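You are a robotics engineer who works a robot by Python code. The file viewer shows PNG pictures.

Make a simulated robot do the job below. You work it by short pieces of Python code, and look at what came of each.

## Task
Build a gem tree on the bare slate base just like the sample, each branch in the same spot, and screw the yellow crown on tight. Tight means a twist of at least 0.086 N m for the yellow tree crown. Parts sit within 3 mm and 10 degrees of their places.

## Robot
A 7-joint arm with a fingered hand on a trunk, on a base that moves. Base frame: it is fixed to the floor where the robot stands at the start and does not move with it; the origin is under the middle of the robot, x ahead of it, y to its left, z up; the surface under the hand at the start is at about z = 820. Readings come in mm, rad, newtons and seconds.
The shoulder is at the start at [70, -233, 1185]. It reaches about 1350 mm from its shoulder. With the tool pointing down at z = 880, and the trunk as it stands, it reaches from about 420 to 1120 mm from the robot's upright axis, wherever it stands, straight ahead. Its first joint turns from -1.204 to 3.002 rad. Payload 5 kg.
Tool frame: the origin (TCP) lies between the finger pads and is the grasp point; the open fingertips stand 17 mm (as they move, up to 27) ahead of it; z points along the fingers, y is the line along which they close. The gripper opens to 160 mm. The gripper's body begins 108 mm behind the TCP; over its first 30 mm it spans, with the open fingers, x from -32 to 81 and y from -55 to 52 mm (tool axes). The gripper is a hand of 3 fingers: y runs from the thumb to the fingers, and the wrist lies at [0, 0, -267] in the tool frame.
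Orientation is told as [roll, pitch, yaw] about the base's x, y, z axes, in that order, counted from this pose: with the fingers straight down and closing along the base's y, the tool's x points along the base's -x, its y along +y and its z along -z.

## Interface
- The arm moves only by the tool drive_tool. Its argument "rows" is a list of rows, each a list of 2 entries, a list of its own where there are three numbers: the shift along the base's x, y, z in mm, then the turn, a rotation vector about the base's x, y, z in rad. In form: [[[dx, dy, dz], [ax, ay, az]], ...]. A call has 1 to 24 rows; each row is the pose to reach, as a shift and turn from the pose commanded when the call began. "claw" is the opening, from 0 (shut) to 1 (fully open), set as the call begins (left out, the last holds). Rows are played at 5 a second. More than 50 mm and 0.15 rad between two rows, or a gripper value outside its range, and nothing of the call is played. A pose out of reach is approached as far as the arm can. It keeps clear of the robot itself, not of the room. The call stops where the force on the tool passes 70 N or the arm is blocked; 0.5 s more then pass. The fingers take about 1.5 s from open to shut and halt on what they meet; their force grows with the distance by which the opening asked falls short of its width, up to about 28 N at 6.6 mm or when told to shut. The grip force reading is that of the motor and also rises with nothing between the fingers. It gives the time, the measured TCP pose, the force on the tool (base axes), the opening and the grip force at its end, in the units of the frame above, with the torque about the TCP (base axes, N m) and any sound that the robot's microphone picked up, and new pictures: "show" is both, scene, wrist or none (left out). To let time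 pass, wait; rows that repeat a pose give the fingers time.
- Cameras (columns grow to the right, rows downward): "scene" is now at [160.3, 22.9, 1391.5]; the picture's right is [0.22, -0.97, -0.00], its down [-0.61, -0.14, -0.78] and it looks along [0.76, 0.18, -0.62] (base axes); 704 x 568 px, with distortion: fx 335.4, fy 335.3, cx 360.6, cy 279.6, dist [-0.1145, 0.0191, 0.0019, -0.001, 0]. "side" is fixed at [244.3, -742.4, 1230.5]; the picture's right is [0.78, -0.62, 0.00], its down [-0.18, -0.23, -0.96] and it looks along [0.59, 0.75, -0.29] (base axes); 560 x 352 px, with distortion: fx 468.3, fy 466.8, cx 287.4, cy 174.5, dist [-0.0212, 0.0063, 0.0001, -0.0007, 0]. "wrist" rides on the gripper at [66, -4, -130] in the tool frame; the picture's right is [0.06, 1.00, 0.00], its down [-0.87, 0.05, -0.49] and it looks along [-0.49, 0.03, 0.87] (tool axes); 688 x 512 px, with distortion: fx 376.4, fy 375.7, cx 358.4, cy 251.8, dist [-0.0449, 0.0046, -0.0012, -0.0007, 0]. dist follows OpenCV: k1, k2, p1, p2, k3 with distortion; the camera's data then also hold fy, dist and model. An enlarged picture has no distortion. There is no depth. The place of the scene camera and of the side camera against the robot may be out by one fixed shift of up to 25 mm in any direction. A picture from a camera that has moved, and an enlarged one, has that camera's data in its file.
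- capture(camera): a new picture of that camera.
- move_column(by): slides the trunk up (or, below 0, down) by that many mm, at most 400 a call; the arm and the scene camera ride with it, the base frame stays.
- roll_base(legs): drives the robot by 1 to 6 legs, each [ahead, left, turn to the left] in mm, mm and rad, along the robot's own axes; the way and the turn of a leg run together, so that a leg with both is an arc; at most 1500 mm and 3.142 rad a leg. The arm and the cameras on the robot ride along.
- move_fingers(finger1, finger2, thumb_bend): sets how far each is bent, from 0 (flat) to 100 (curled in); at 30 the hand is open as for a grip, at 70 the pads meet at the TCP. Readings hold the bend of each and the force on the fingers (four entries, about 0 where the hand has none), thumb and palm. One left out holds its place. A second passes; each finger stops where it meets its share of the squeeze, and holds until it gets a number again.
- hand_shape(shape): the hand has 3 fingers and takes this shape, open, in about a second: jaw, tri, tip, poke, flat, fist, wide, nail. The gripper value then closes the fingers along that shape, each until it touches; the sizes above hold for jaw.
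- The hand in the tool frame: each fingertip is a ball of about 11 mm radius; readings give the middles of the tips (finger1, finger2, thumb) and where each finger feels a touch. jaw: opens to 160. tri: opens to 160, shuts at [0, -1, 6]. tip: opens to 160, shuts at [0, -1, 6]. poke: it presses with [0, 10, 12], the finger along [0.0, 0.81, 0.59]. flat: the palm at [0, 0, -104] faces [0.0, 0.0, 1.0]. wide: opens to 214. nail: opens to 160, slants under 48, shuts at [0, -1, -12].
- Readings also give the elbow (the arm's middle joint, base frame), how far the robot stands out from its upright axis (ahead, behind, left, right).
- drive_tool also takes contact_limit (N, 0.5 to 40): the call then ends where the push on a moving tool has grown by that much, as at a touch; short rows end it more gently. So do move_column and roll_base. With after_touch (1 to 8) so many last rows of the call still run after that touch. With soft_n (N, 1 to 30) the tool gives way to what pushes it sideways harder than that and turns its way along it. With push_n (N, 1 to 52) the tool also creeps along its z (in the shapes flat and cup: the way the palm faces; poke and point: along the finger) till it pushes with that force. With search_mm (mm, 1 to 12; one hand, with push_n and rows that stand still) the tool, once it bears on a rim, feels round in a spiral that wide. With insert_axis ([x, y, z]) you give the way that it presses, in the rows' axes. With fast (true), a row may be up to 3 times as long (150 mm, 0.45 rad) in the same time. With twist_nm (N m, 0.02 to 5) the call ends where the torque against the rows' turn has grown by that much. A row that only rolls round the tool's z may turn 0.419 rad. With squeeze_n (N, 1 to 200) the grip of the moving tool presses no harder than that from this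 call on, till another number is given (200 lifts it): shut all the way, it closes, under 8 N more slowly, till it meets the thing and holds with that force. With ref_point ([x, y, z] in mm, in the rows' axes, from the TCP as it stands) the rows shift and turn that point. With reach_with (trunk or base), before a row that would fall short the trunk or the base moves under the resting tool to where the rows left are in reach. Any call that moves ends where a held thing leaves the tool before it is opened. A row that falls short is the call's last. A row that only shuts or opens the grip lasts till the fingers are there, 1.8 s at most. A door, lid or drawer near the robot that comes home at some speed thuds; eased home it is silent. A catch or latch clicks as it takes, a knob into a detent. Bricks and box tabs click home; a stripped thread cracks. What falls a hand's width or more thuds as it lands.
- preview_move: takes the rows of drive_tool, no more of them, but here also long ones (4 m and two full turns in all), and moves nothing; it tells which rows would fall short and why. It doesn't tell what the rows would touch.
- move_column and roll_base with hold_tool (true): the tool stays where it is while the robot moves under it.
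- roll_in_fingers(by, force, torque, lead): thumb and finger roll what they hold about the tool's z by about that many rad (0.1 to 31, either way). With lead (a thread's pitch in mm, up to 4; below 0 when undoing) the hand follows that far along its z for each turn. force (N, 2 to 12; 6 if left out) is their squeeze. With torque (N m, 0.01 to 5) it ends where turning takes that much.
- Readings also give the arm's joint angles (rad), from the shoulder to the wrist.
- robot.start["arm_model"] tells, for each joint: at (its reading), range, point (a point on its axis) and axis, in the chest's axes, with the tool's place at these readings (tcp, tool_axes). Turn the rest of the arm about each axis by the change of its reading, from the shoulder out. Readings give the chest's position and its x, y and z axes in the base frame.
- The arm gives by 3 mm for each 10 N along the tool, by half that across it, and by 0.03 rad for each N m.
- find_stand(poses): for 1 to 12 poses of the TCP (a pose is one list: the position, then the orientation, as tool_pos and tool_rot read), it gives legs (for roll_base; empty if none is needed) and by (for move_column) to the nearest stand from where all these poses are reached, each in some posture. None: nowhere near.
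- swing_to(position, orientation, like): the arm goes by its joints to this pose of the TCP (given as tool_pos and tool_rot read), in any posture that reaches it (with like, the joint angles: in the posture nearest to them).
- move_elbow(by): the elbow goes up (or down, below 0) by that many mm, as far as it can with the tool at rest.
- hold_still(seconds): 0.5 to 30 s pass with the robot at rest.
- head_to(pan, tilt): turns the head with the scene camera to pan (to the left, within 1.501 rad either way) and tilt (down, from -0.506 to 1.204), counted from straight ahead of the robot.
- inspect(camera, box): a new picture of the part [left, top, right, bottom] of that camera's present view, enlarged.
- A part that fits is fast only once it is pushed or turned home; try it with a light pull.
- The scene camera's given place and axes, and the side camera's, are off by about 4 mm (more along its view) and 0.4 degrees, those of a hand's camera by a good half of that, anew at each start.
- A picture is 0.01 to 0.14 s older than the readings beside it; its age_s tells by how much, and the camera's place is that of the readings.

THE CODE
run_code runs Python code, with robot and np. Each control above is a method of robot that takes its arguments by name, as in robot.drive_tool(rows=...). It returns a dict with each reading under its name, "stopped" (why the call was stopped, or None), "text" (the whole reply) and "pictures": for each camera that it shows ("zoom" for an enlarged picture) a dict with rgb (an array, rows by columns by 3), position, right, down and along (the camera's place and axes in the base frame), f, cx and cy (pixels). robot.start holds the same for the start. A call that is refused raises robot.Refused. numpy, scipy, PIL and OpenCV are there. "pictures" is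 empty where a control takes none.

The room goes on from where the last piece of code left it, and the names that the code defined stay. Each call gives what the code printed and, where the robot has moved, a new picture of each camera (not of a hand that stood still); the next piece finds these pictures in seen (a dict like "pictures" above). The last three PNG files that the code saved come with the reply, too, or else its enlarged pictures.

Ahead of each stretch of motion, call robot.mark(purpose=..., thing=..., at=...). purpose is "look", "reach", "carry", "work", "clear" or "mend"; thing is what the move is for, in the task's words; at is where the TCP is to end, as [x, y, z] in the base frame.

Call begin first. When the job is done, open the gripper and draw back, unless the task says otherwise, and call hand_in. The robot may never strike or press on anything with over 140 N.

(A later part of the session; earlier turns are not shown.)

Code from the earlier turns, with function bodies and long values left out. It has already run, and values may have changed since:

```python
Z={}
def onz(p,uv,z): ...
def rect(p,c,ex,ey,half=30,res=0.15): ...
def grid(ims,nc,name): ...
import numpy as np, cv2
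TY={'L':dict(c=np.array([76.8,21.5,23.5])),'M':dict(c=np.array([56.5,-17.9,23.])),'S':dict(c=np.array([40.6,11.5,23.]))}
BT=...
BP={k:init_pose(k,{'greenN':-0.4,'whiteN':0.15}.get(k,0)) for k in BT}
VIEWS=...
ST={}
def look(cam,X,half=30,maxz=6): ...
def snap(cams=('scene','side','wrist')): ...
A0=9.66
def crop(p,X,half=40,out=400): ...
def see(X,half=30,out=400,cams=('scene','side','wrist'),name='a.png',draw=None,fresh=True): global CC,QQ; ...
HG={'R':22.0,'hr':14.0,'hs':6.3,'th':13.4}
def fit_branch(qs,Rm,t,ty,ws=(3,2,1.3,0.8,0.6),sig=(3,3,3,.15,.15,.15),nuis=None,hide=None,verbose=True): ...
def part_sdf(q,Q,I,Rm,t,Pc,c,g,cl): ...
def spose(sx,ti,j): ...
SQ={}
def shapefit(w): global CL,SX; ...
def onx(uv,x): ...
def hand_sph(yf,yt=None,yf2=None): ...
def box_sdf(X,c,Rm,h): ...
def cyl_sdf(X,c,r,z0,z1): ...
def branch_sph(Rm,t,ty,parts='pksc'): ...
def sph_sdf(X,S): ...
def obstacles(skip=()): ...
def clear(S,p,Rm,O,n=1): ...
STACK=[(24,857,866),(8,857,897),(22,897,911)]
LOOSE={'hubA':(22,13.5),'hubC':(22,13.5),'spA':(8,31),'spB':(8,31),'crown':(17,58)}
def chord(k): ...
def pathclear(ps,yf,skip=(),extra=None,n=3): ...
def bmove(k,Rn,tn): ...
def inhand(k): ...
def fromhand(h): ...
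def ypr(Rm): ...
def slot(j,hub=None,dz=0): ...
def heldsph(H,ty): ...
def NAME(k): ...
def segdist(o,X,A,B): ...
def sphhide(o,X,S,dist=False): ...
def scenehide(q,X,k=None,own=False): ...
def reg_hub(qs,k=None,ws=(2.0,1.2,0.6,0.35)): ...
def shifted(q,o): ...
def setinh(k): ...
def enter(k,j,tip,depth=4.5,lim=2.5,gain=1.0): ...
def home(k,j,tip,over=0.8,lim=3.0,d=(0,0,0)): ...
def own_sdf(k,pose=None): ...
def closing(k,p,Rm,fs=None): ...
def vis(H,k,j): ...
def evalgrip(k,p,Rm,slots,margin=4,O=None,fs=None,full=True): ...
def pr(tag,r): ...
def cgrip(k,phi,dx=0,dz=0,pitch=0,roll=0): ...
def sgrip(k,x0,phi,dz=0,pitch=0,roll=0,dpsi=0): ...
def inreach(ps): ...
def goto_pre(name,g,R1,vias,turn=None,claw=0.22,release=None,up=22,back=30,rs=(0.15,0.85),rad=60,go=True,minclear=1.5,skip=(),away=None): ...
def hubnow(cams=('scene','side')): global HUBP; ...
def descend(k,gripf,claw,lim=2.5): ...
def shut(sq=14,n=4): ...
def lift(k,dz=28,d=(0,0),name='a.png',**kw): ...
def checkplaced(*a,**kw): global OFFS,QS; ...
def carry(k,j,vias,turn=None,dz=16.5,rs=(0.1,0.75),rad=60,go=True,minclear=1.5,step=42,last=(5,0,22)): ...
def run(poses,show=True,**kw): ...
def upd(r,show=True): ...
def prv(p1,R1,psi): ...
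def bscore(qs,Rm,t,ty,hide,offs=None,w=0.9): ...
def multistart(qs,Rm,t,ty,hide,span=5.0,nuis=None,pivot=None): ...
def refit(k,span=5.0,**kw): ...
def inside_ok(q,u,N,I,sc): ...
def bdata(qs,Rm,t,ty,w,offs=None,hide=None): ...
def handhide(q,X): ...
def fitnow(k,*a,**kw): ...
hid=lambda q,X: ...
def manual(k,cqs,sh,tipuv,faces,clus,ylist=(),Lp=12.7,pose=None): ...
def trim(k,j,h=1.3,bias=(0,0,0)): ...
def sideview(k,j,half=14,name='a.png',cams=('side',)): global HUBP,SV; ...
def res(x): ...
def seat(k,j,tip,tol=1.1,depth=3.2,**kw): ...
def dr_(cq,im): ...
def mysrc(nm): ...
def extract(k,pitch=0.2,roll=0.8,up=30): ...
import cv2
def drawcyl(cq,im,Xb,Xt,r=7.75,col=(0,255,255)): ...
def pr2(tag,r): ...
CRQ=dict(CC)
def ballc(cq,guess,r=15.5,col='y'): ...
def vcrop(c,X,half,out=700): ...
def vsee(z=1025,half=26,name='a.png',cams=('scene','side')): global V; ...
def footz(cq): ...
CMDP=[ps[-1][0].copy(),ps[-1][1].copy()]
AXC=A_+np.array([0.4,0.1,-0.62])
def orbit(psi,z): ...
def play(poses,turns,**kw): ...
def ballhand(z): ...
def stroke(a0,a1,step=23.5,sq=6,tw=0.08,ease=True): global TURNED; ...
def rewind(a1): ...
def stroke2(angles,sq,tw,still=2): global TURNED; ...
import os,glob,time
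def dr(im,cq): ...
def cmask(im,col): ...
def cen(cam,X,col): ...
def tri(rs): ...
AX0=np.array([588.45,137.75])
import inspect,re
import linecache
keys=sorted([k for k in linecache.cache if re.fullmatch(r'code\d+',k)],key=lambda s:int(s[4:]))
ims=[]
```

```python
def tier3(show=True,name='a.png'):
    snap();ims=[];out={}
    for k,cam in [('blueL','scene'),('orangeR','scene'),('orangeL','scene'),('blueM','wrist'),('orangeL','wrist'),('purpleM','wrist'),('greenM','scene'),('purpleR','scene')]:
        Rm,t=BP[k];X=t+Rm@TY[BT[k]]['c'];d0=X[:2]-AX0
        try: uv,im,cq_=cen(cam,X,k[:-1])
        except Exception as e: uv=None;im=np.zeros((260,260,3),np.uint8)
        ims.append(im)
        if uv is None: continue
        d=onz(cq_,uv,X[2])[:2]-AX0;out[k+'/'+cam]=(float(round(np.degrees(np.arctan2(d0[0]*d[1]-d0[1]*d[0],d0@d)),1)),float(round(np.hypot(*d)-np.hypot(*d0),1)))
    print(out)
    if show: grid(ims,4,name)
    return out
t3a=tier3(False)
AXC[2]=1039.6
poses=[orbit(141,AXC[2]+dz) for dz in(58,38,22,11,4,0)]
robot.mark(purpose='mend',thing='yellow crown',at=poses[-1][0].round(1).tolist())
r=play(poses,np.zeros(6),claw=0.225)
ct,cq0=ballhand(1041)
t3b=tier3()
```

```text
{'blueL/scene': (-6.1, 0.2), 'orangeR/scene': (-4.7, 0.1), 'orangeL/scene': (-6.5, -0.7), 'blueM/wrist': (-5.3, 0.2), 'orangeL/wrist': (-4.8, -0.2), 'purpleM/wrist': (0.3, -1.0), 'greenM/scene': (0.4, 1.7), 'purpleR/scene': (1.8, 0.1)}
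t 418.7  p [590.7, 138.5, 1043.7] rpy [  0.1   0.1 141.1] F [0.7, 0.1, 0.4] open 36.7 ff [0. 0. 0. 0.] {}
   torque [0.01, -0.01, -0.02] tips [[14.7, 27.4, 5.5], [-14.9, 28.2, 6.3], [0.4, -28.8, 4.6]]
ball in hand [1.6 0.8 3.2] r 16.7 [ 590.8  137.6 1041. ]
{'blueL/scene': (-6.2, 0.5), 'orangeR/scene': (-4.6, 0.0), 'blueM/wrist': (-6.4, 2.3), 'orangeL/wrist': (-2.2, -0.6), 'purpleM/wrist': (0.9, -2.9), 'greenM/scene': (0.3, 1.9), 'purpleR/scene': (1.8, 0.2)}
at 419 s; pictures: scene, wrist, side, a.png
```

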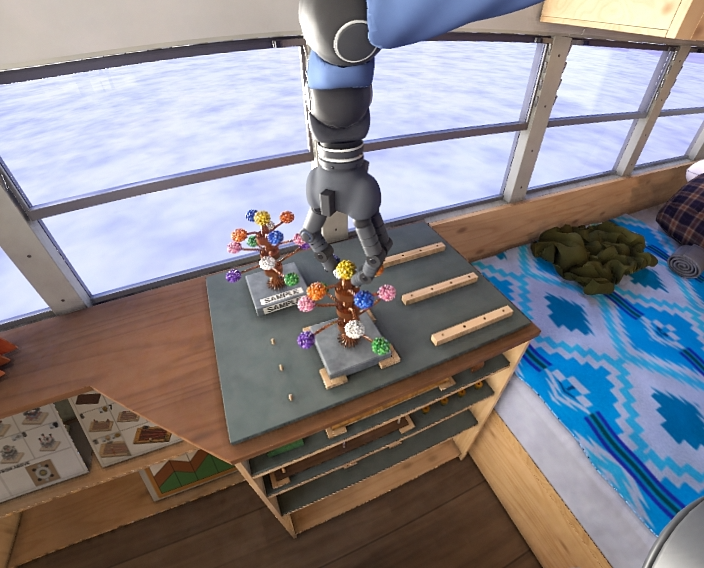

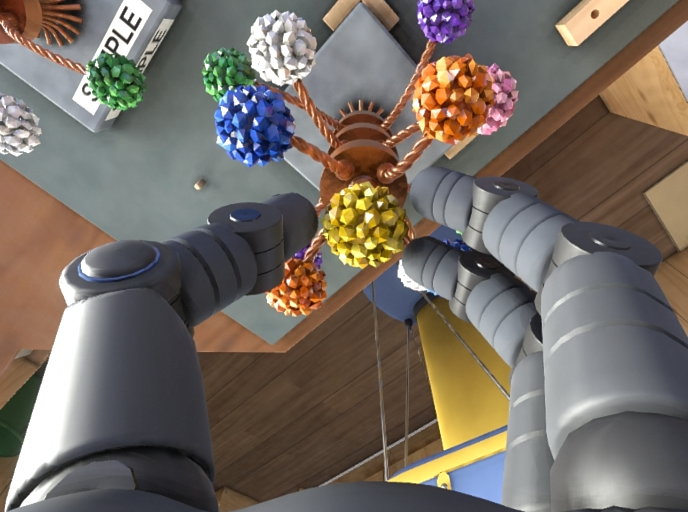

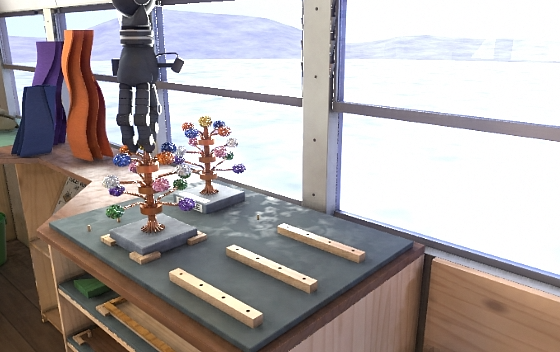

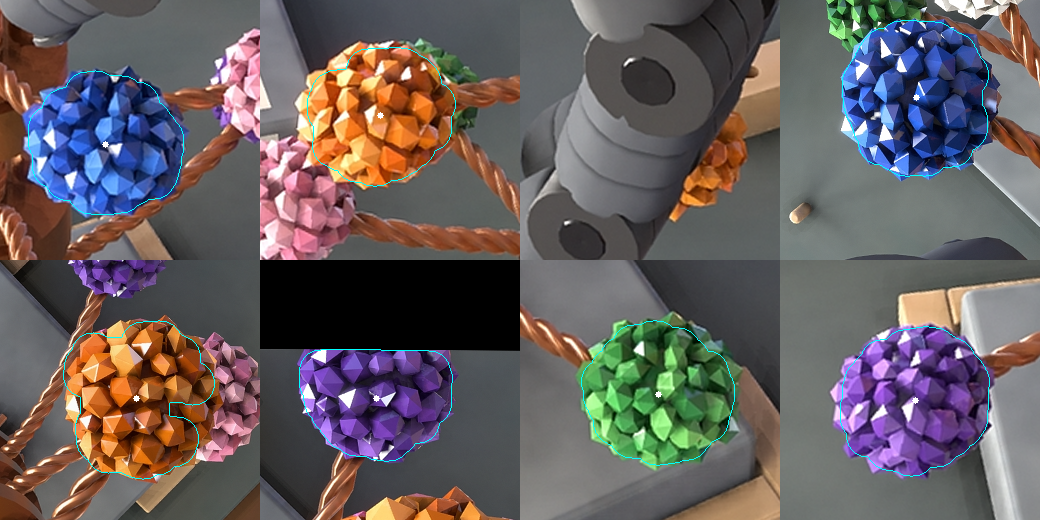

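```python
XB=np.array([588.4,137.8,1041.])
def crownpic(): return crop(look('scene',XB,22),XB,22,440)['rgb']
cp0=crownpic()
def turnto(angles,sq,purpose='mend',tw=None,still=0):
    a0=angles[0];ps_=np.r_[[a0]*still,angles[1:]];poses=[orbit(a,AXC[2]) for a in ps_]
    robot.mark(purpose=purpose,thing='yellow crown',at=poses[-1][0].round(1).tolist())
    kw={} if tw is None else {'twist_nm':tw}
    return play(poses,np.radians(ps_-a0),claw=0.0,squeeze_n=sq,**kw)
r=turnto(141+2.0*np.arange(7),14,still=3)
t3c=tier3(False);cp1=crownpic();ct,cq=ballhand(1041)
grid([cp0,cp1,cq0['rgb'],cq['rgb']],4,'b.png')
```

```text
t 421.7  p [589.9, 138.4, 1044.1] rpy [ -0.2   0.1 152.5] F [2.6, -1.7, 0.2] open 24.0 ff [ 6.5  6.1 12.5  0. ] {}
   torque [-0.01, -0.01, -0.14] tips [[14.7, 19.0, 5.6], [-15.0, 20.3, 6.3], [-0.6, -25.0, 4.8]]
{'blueL/scene': (-4.4, 0.3), 'orangeR/scene': (-2.7, 0.0), 'orangeL/scene': (-13.9, 5.0), 'blueM/wrist': (-4.0, 0.7), 'orangeL/wrist': (-3.3, -0.5), 'purpleM/wrist': (1.1, -0.3), 'greenM/scene': (0.4, 1.9), 'purpleR/scene': (1.7, 0.3)}
ball in hand [1.  0.4 3.7] r 16.3 [ 588.8  137.9 1041. ]
at 422 s; pictures: scene, wrist, side, b.png
```

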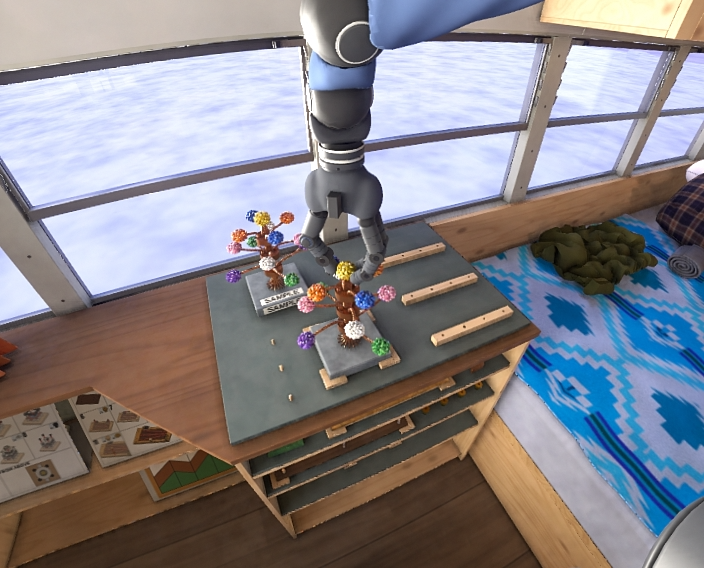

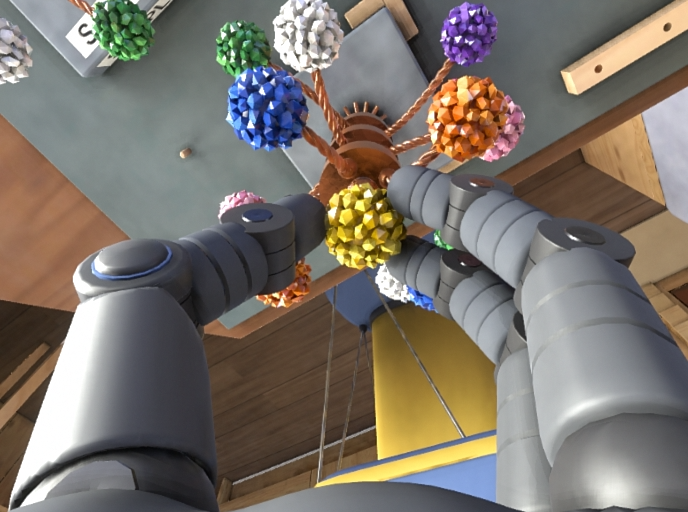

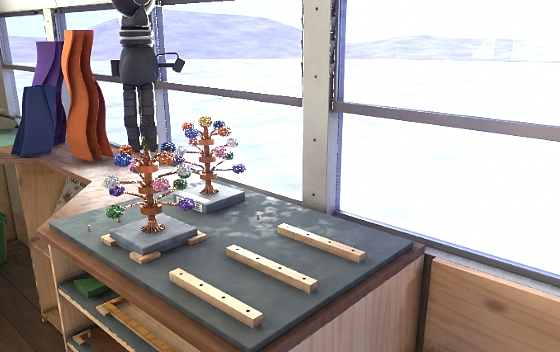

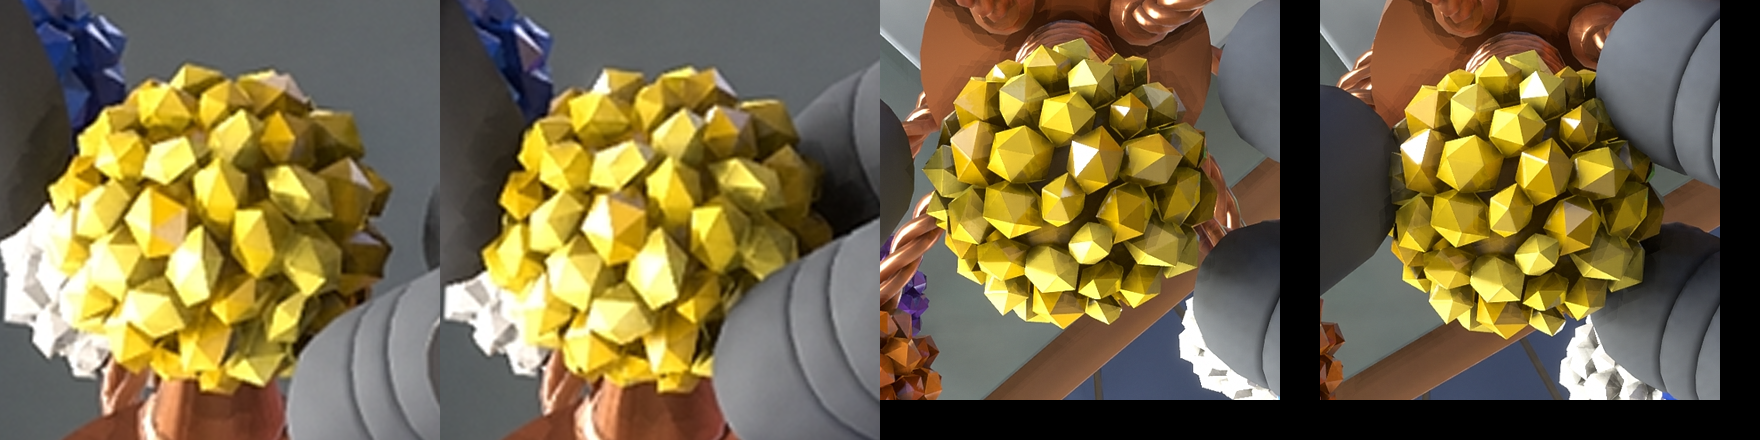

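```python
r=turnto(153+np.linspace(0,5,25),14)
t3d=tier3(False);cp2=crownpic();cq0=cq;ct,cq=ballhand(1041)
grid([cp1,cp2,cq0['rgb'],cq['rgb']],4,'b.png')
```

```text
t 426.6  p [589.9, 138.7, 1044.1] rpy [ -0.2  -0.1 157.7] F [2.6, -1.3, -0.3] open 23.9 ff [ 7.   6.9 12.4  0. ] {}
   torque [0.0, 0.01, -0.16] tips [[14.7, 19.0, 5.6], [-15.0, 20.3, 6.3], [-0.6, -25.0, 4.8]]
{'blueL/scene': (-4.1, 0.4), 'orangeR/scene': (-2.1, 0.2), 'blueM/wrist': (-3.1, 2.2), 'orangeL/wrist': (-0.8, -1.4), 'purpleM/wrist': (2.1, -0.2), 'greenM/scene': (0.4, 1.9), 'purpleR/scene': (2.0, 0.2)}
ball in hand [0.4 0.5 4.2] r 16.4 [ 589.9  138.6 1041. ]
at 427 s; pictures: scene, wrist, side, b.png
```

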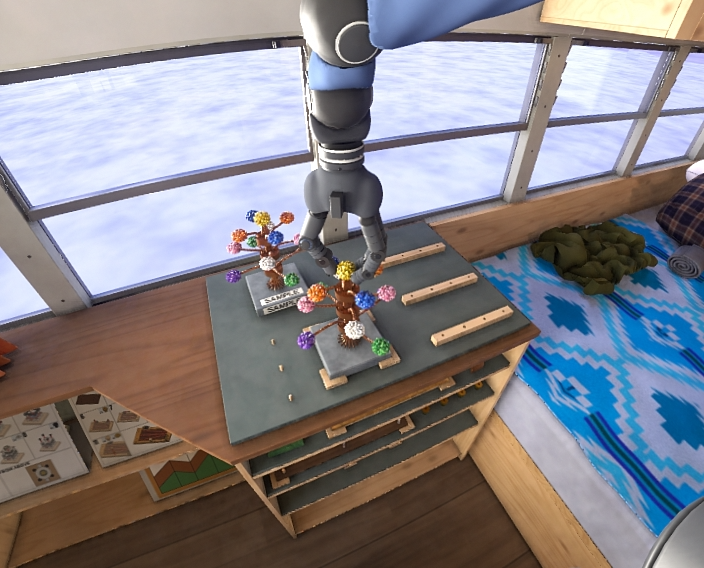

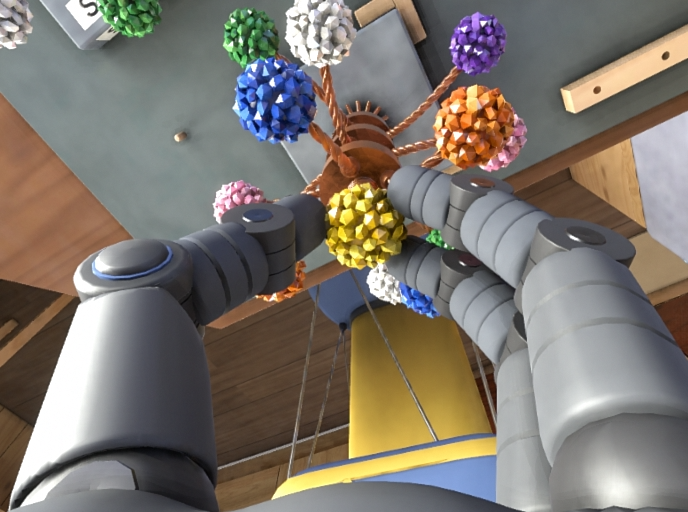

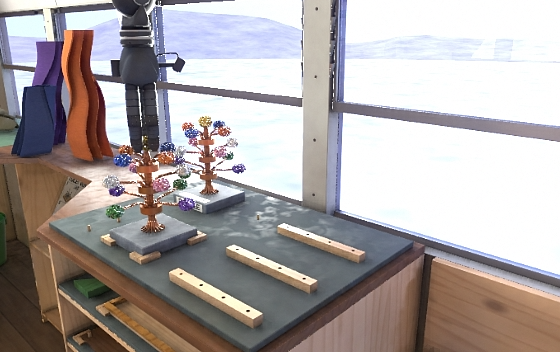

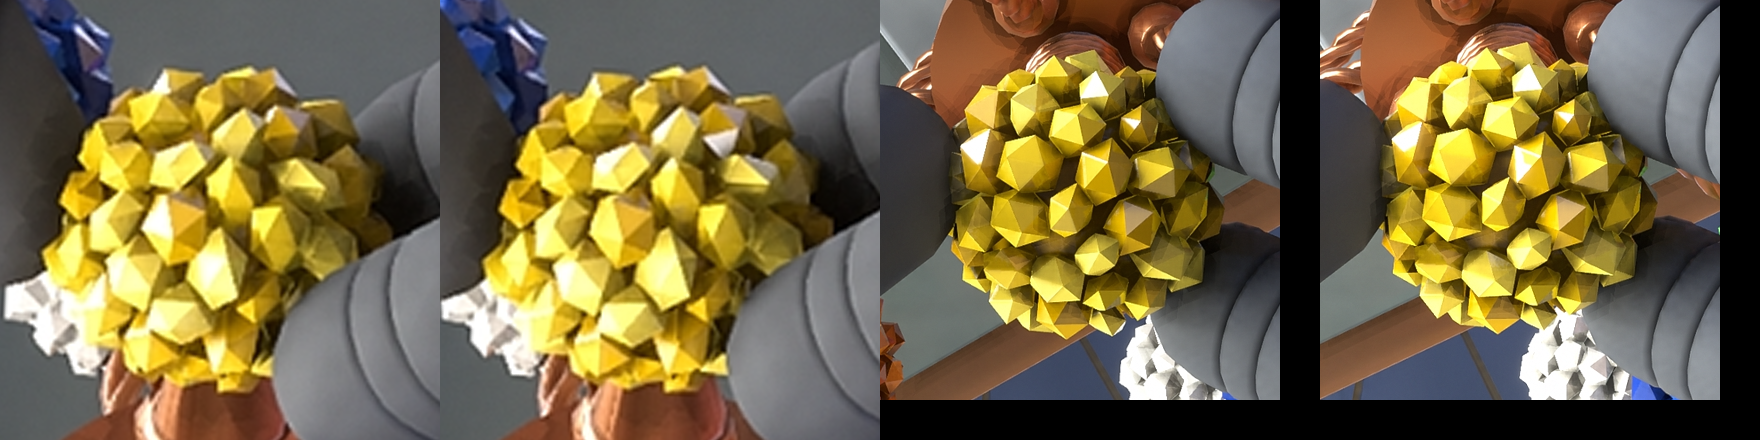

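```python
r=turnto(158-np.linspace(0,10,8),14,purpose='work')
T=[r['torque']]
for i in range(4):
    r=robot.hold_still(seconds=0.5);upd(r,False);T.append(r['torque'])
print(T,np.mean(T,0),ST['mean force'])
t3e=tier3(False);cp3=crownpic();cq0=cq;ct,cq=ballhand(1041)
grid([cp0,cp2,cp3,cq['rgb']],4,'b.png')
```

```text
t 428.3  p [589.9, 138.8, 1043.8] rpy [  0.3   0.  148.5] F [3.4, -3.0, 0.6] open 23.9 ff [11.4  5.2 11.1  0.1] {}
   torque [0.07, -0.03, 0.17] tips [[14.7, 19.0, 5.6], [-15.0, 20.3, 6.3], [-0.7, -24.8, 3.9]]
[[0.07, -0.03, 0.17], [0.07, -0.03, 0.16], [0.04, -0.02, 0.13], [0.08, -0.08, 0.19], [0.05, -0.04, 0.17]] [ 0.062 -0.04   0.164] [3.12, -2.32, -0.18]
{'blueL/scene': (-7.0, 0.4), 'orangeR/scene': (-5.1, 0.3), 'orangeL/scene': (-14.5, 4.5), 'blueM/wrist': (-5.7, 1.5), 'orangeL/wrist': (-4.9, -1.1), 'purpleM/wrist': (1.6, -1.2), 'greenM/scene': (0.3, 1.9), 'purpleR/scene': (1.9, 0.4)}
ball in hand [0.5 0.5 3.8] r 16.3 [ 589.3  138.6 1041. ]
at 430 s; pictures: scene, wrist, side, b.png
```

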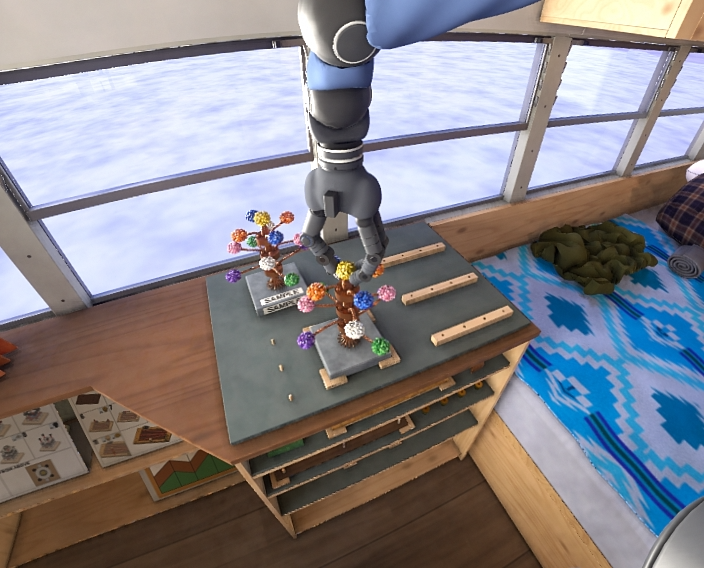

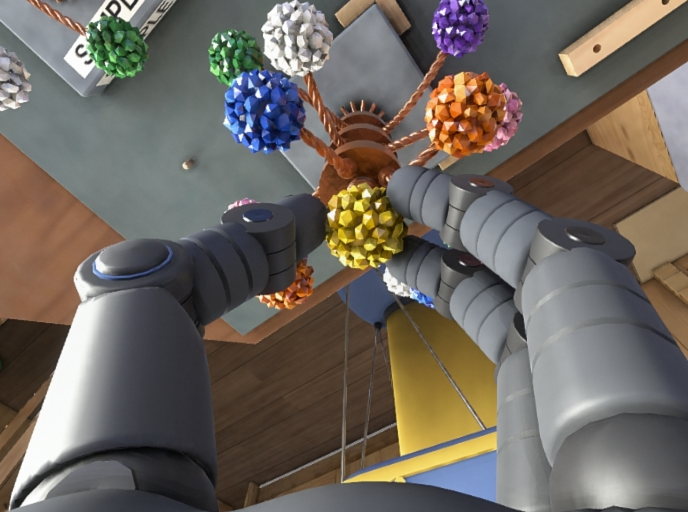

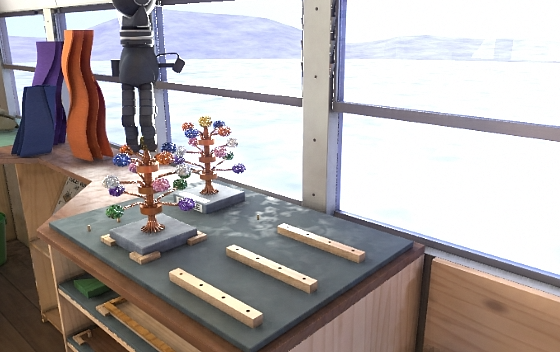

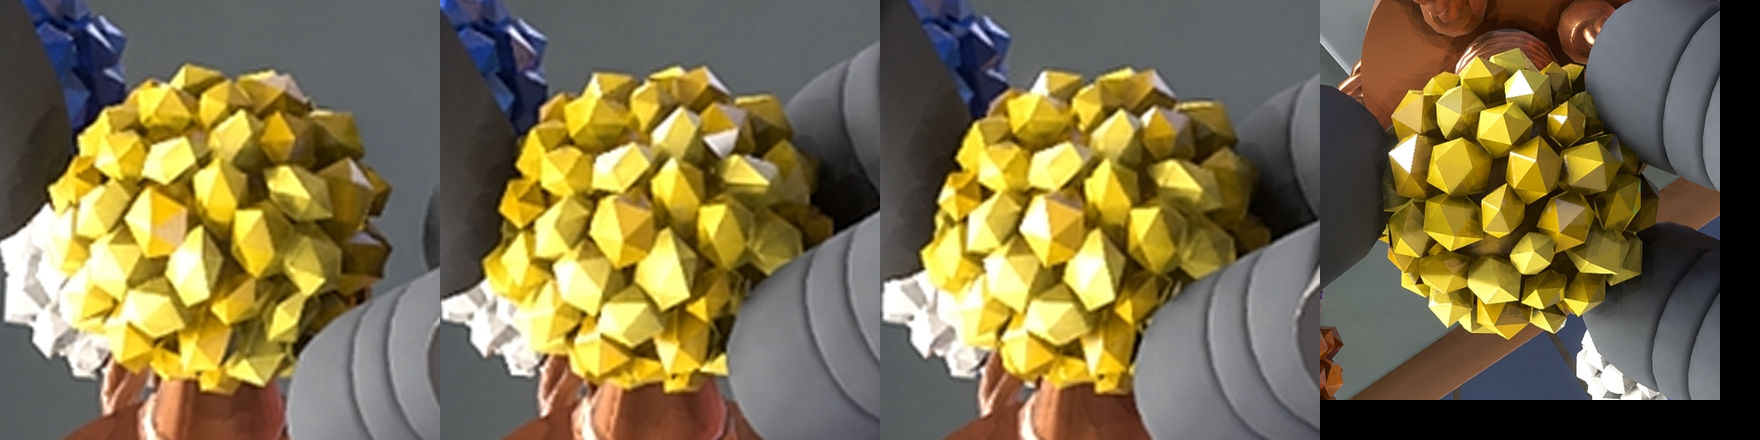

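```python
P0=CMDP[0].copy()
rows=[[[0,0,0],[0,0,0]],[[0,0,0.5],[0,0,0]],[[0,0,8],[0,0,0]],[[0,0,25],[0,0,0]],[[0,0,50],[0,0,0]],[[-2,-3,75],[0,0,0]]]
rows2=[[[-10,-16,20],[0,0,0]],[[-26,-45,33],[0,0,0]],[[-44,-80,38],[0,0,0]],[[-58,-108,40],[0,0,0]],[[-64,-120,40],[0,0,0]]]
tot=[[(np.array(a)+np.array(rows[-1][0])).tolist(),b] for a,b in rows2]
pv=robot.preview_move(rows=rows+tot)['text'];print(pv[:200])
robot.mark(purpose='clear',thing='yellow crown',at=(P0+tot[-1][0]).round(1).tolist())
r=robot.drive_tool(rows=rows,claw=0.225);upd(r)
if not r['stopped'] and pv.startswith('every row'):
    r=robot.drive_tool(rows=rows2,claw=0.8);upd(r)
t3f=tier3(False)
see(np.array([588.4,137.8,960]),135,760,cams=('scene','side'),name='a.png',draw=dr)
see(np.array([588.4,137.8,960]),135,760,cams=('scene','side'),name='b.png')
```

```text
every row is in reach
fingertips at the last pose, as now bent (base frame): [[526.0, -9.0, 1154.0], [500.0, 5.0, 1154.0], [537.0, 36.0, 1156.0]]
t 432.8  p [587.6, 136.7, 1121.3] rpy [  0.1  -0.1 148.1] F [0.0, -0.7, 0.3] open 36.6 ff [0.1 0.1 0.2 0.1] {}
t 434.3  p [524.7, 14.6, 1159.9] rpy [  0.   -0.1 148.2] F [-0.1, -0.3, -0.3] open 126.9 ff [0. 0. 0. 0.] {}
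{'blueL/scene': (-6.0, 0.5), 'orangeR/scene': (-4.0, 0.3), 'orangeL/scene': (-6.4, -1.1), 'blueM/wrist': (-5.1, 1.2), 'orangeL/wrist': (-6.8, -3.3), 'purpleM/wrist': (1.1, 0.3), 'greenM/scene': (0.3, 1.9), 'purpleR/scene': (1.8, 0.4)}
at 434 s; pictures: scene, wrist, side, a.png, b.png
```

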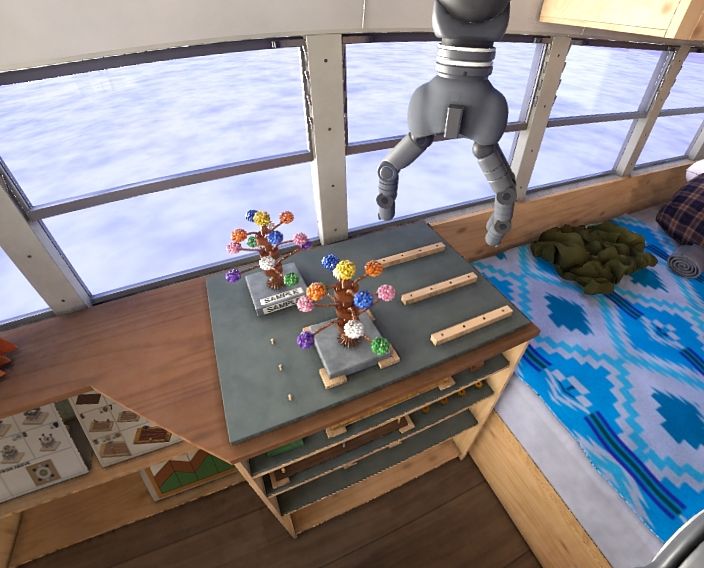

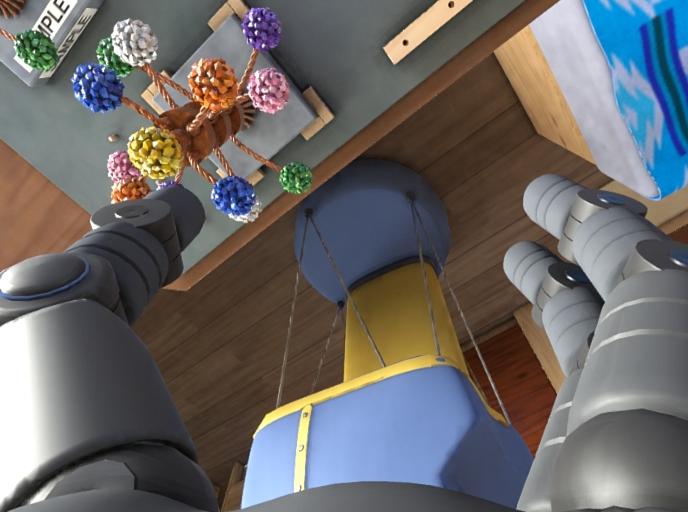

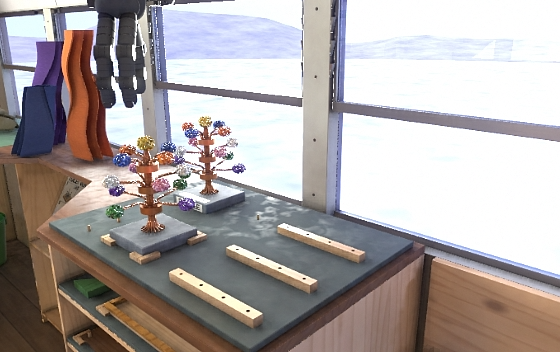

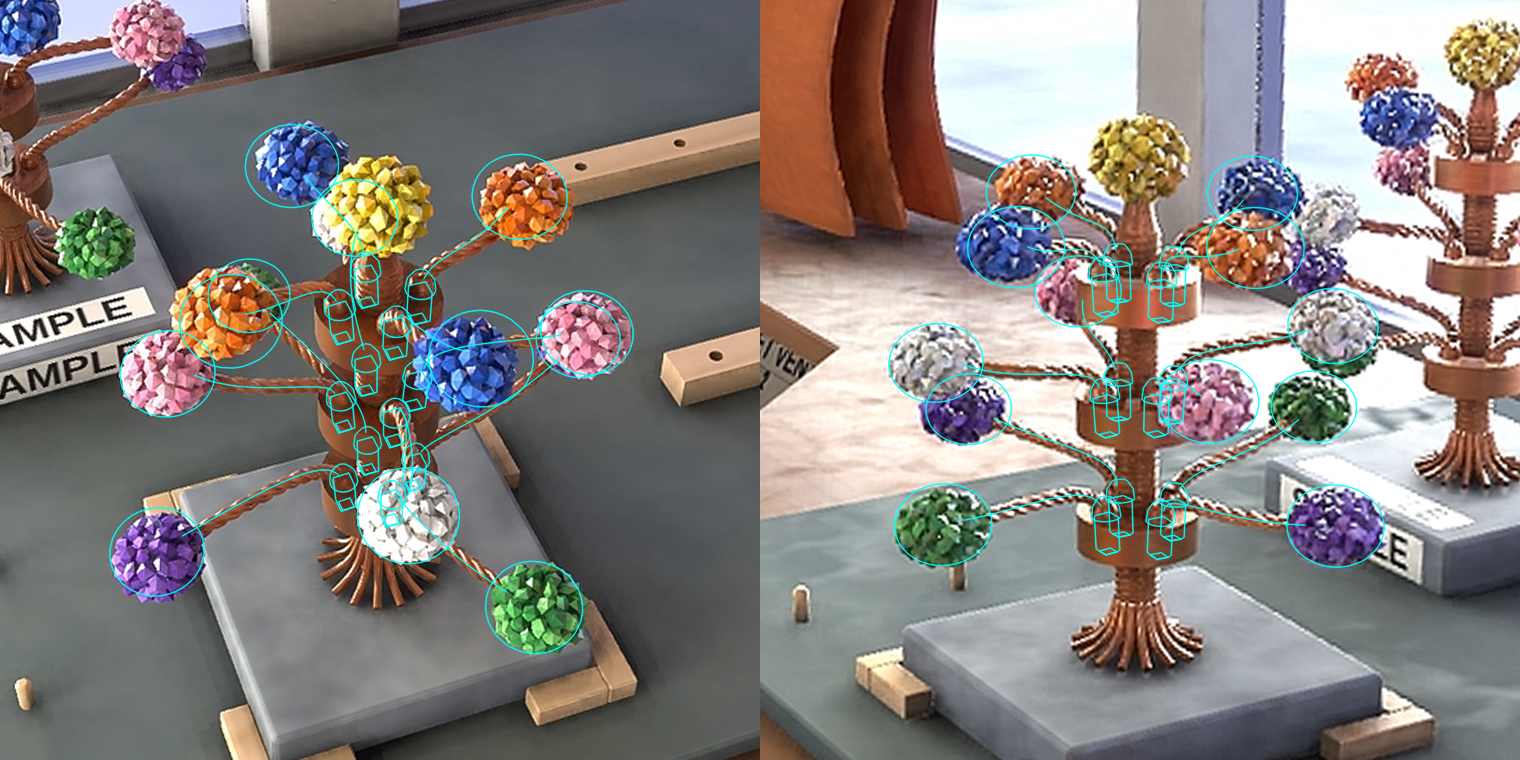

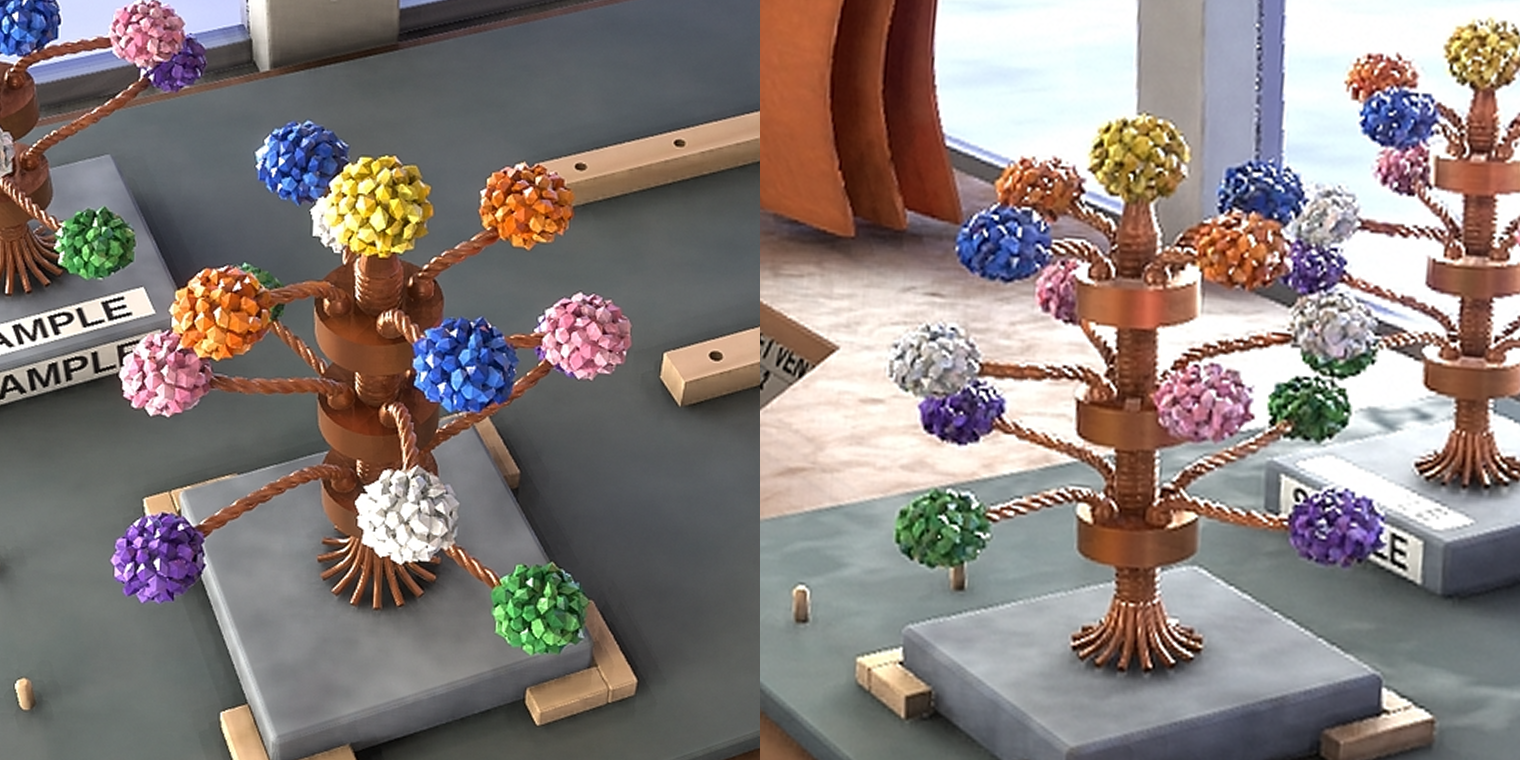

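Request:
hand_in()

```text
Handed in.
```

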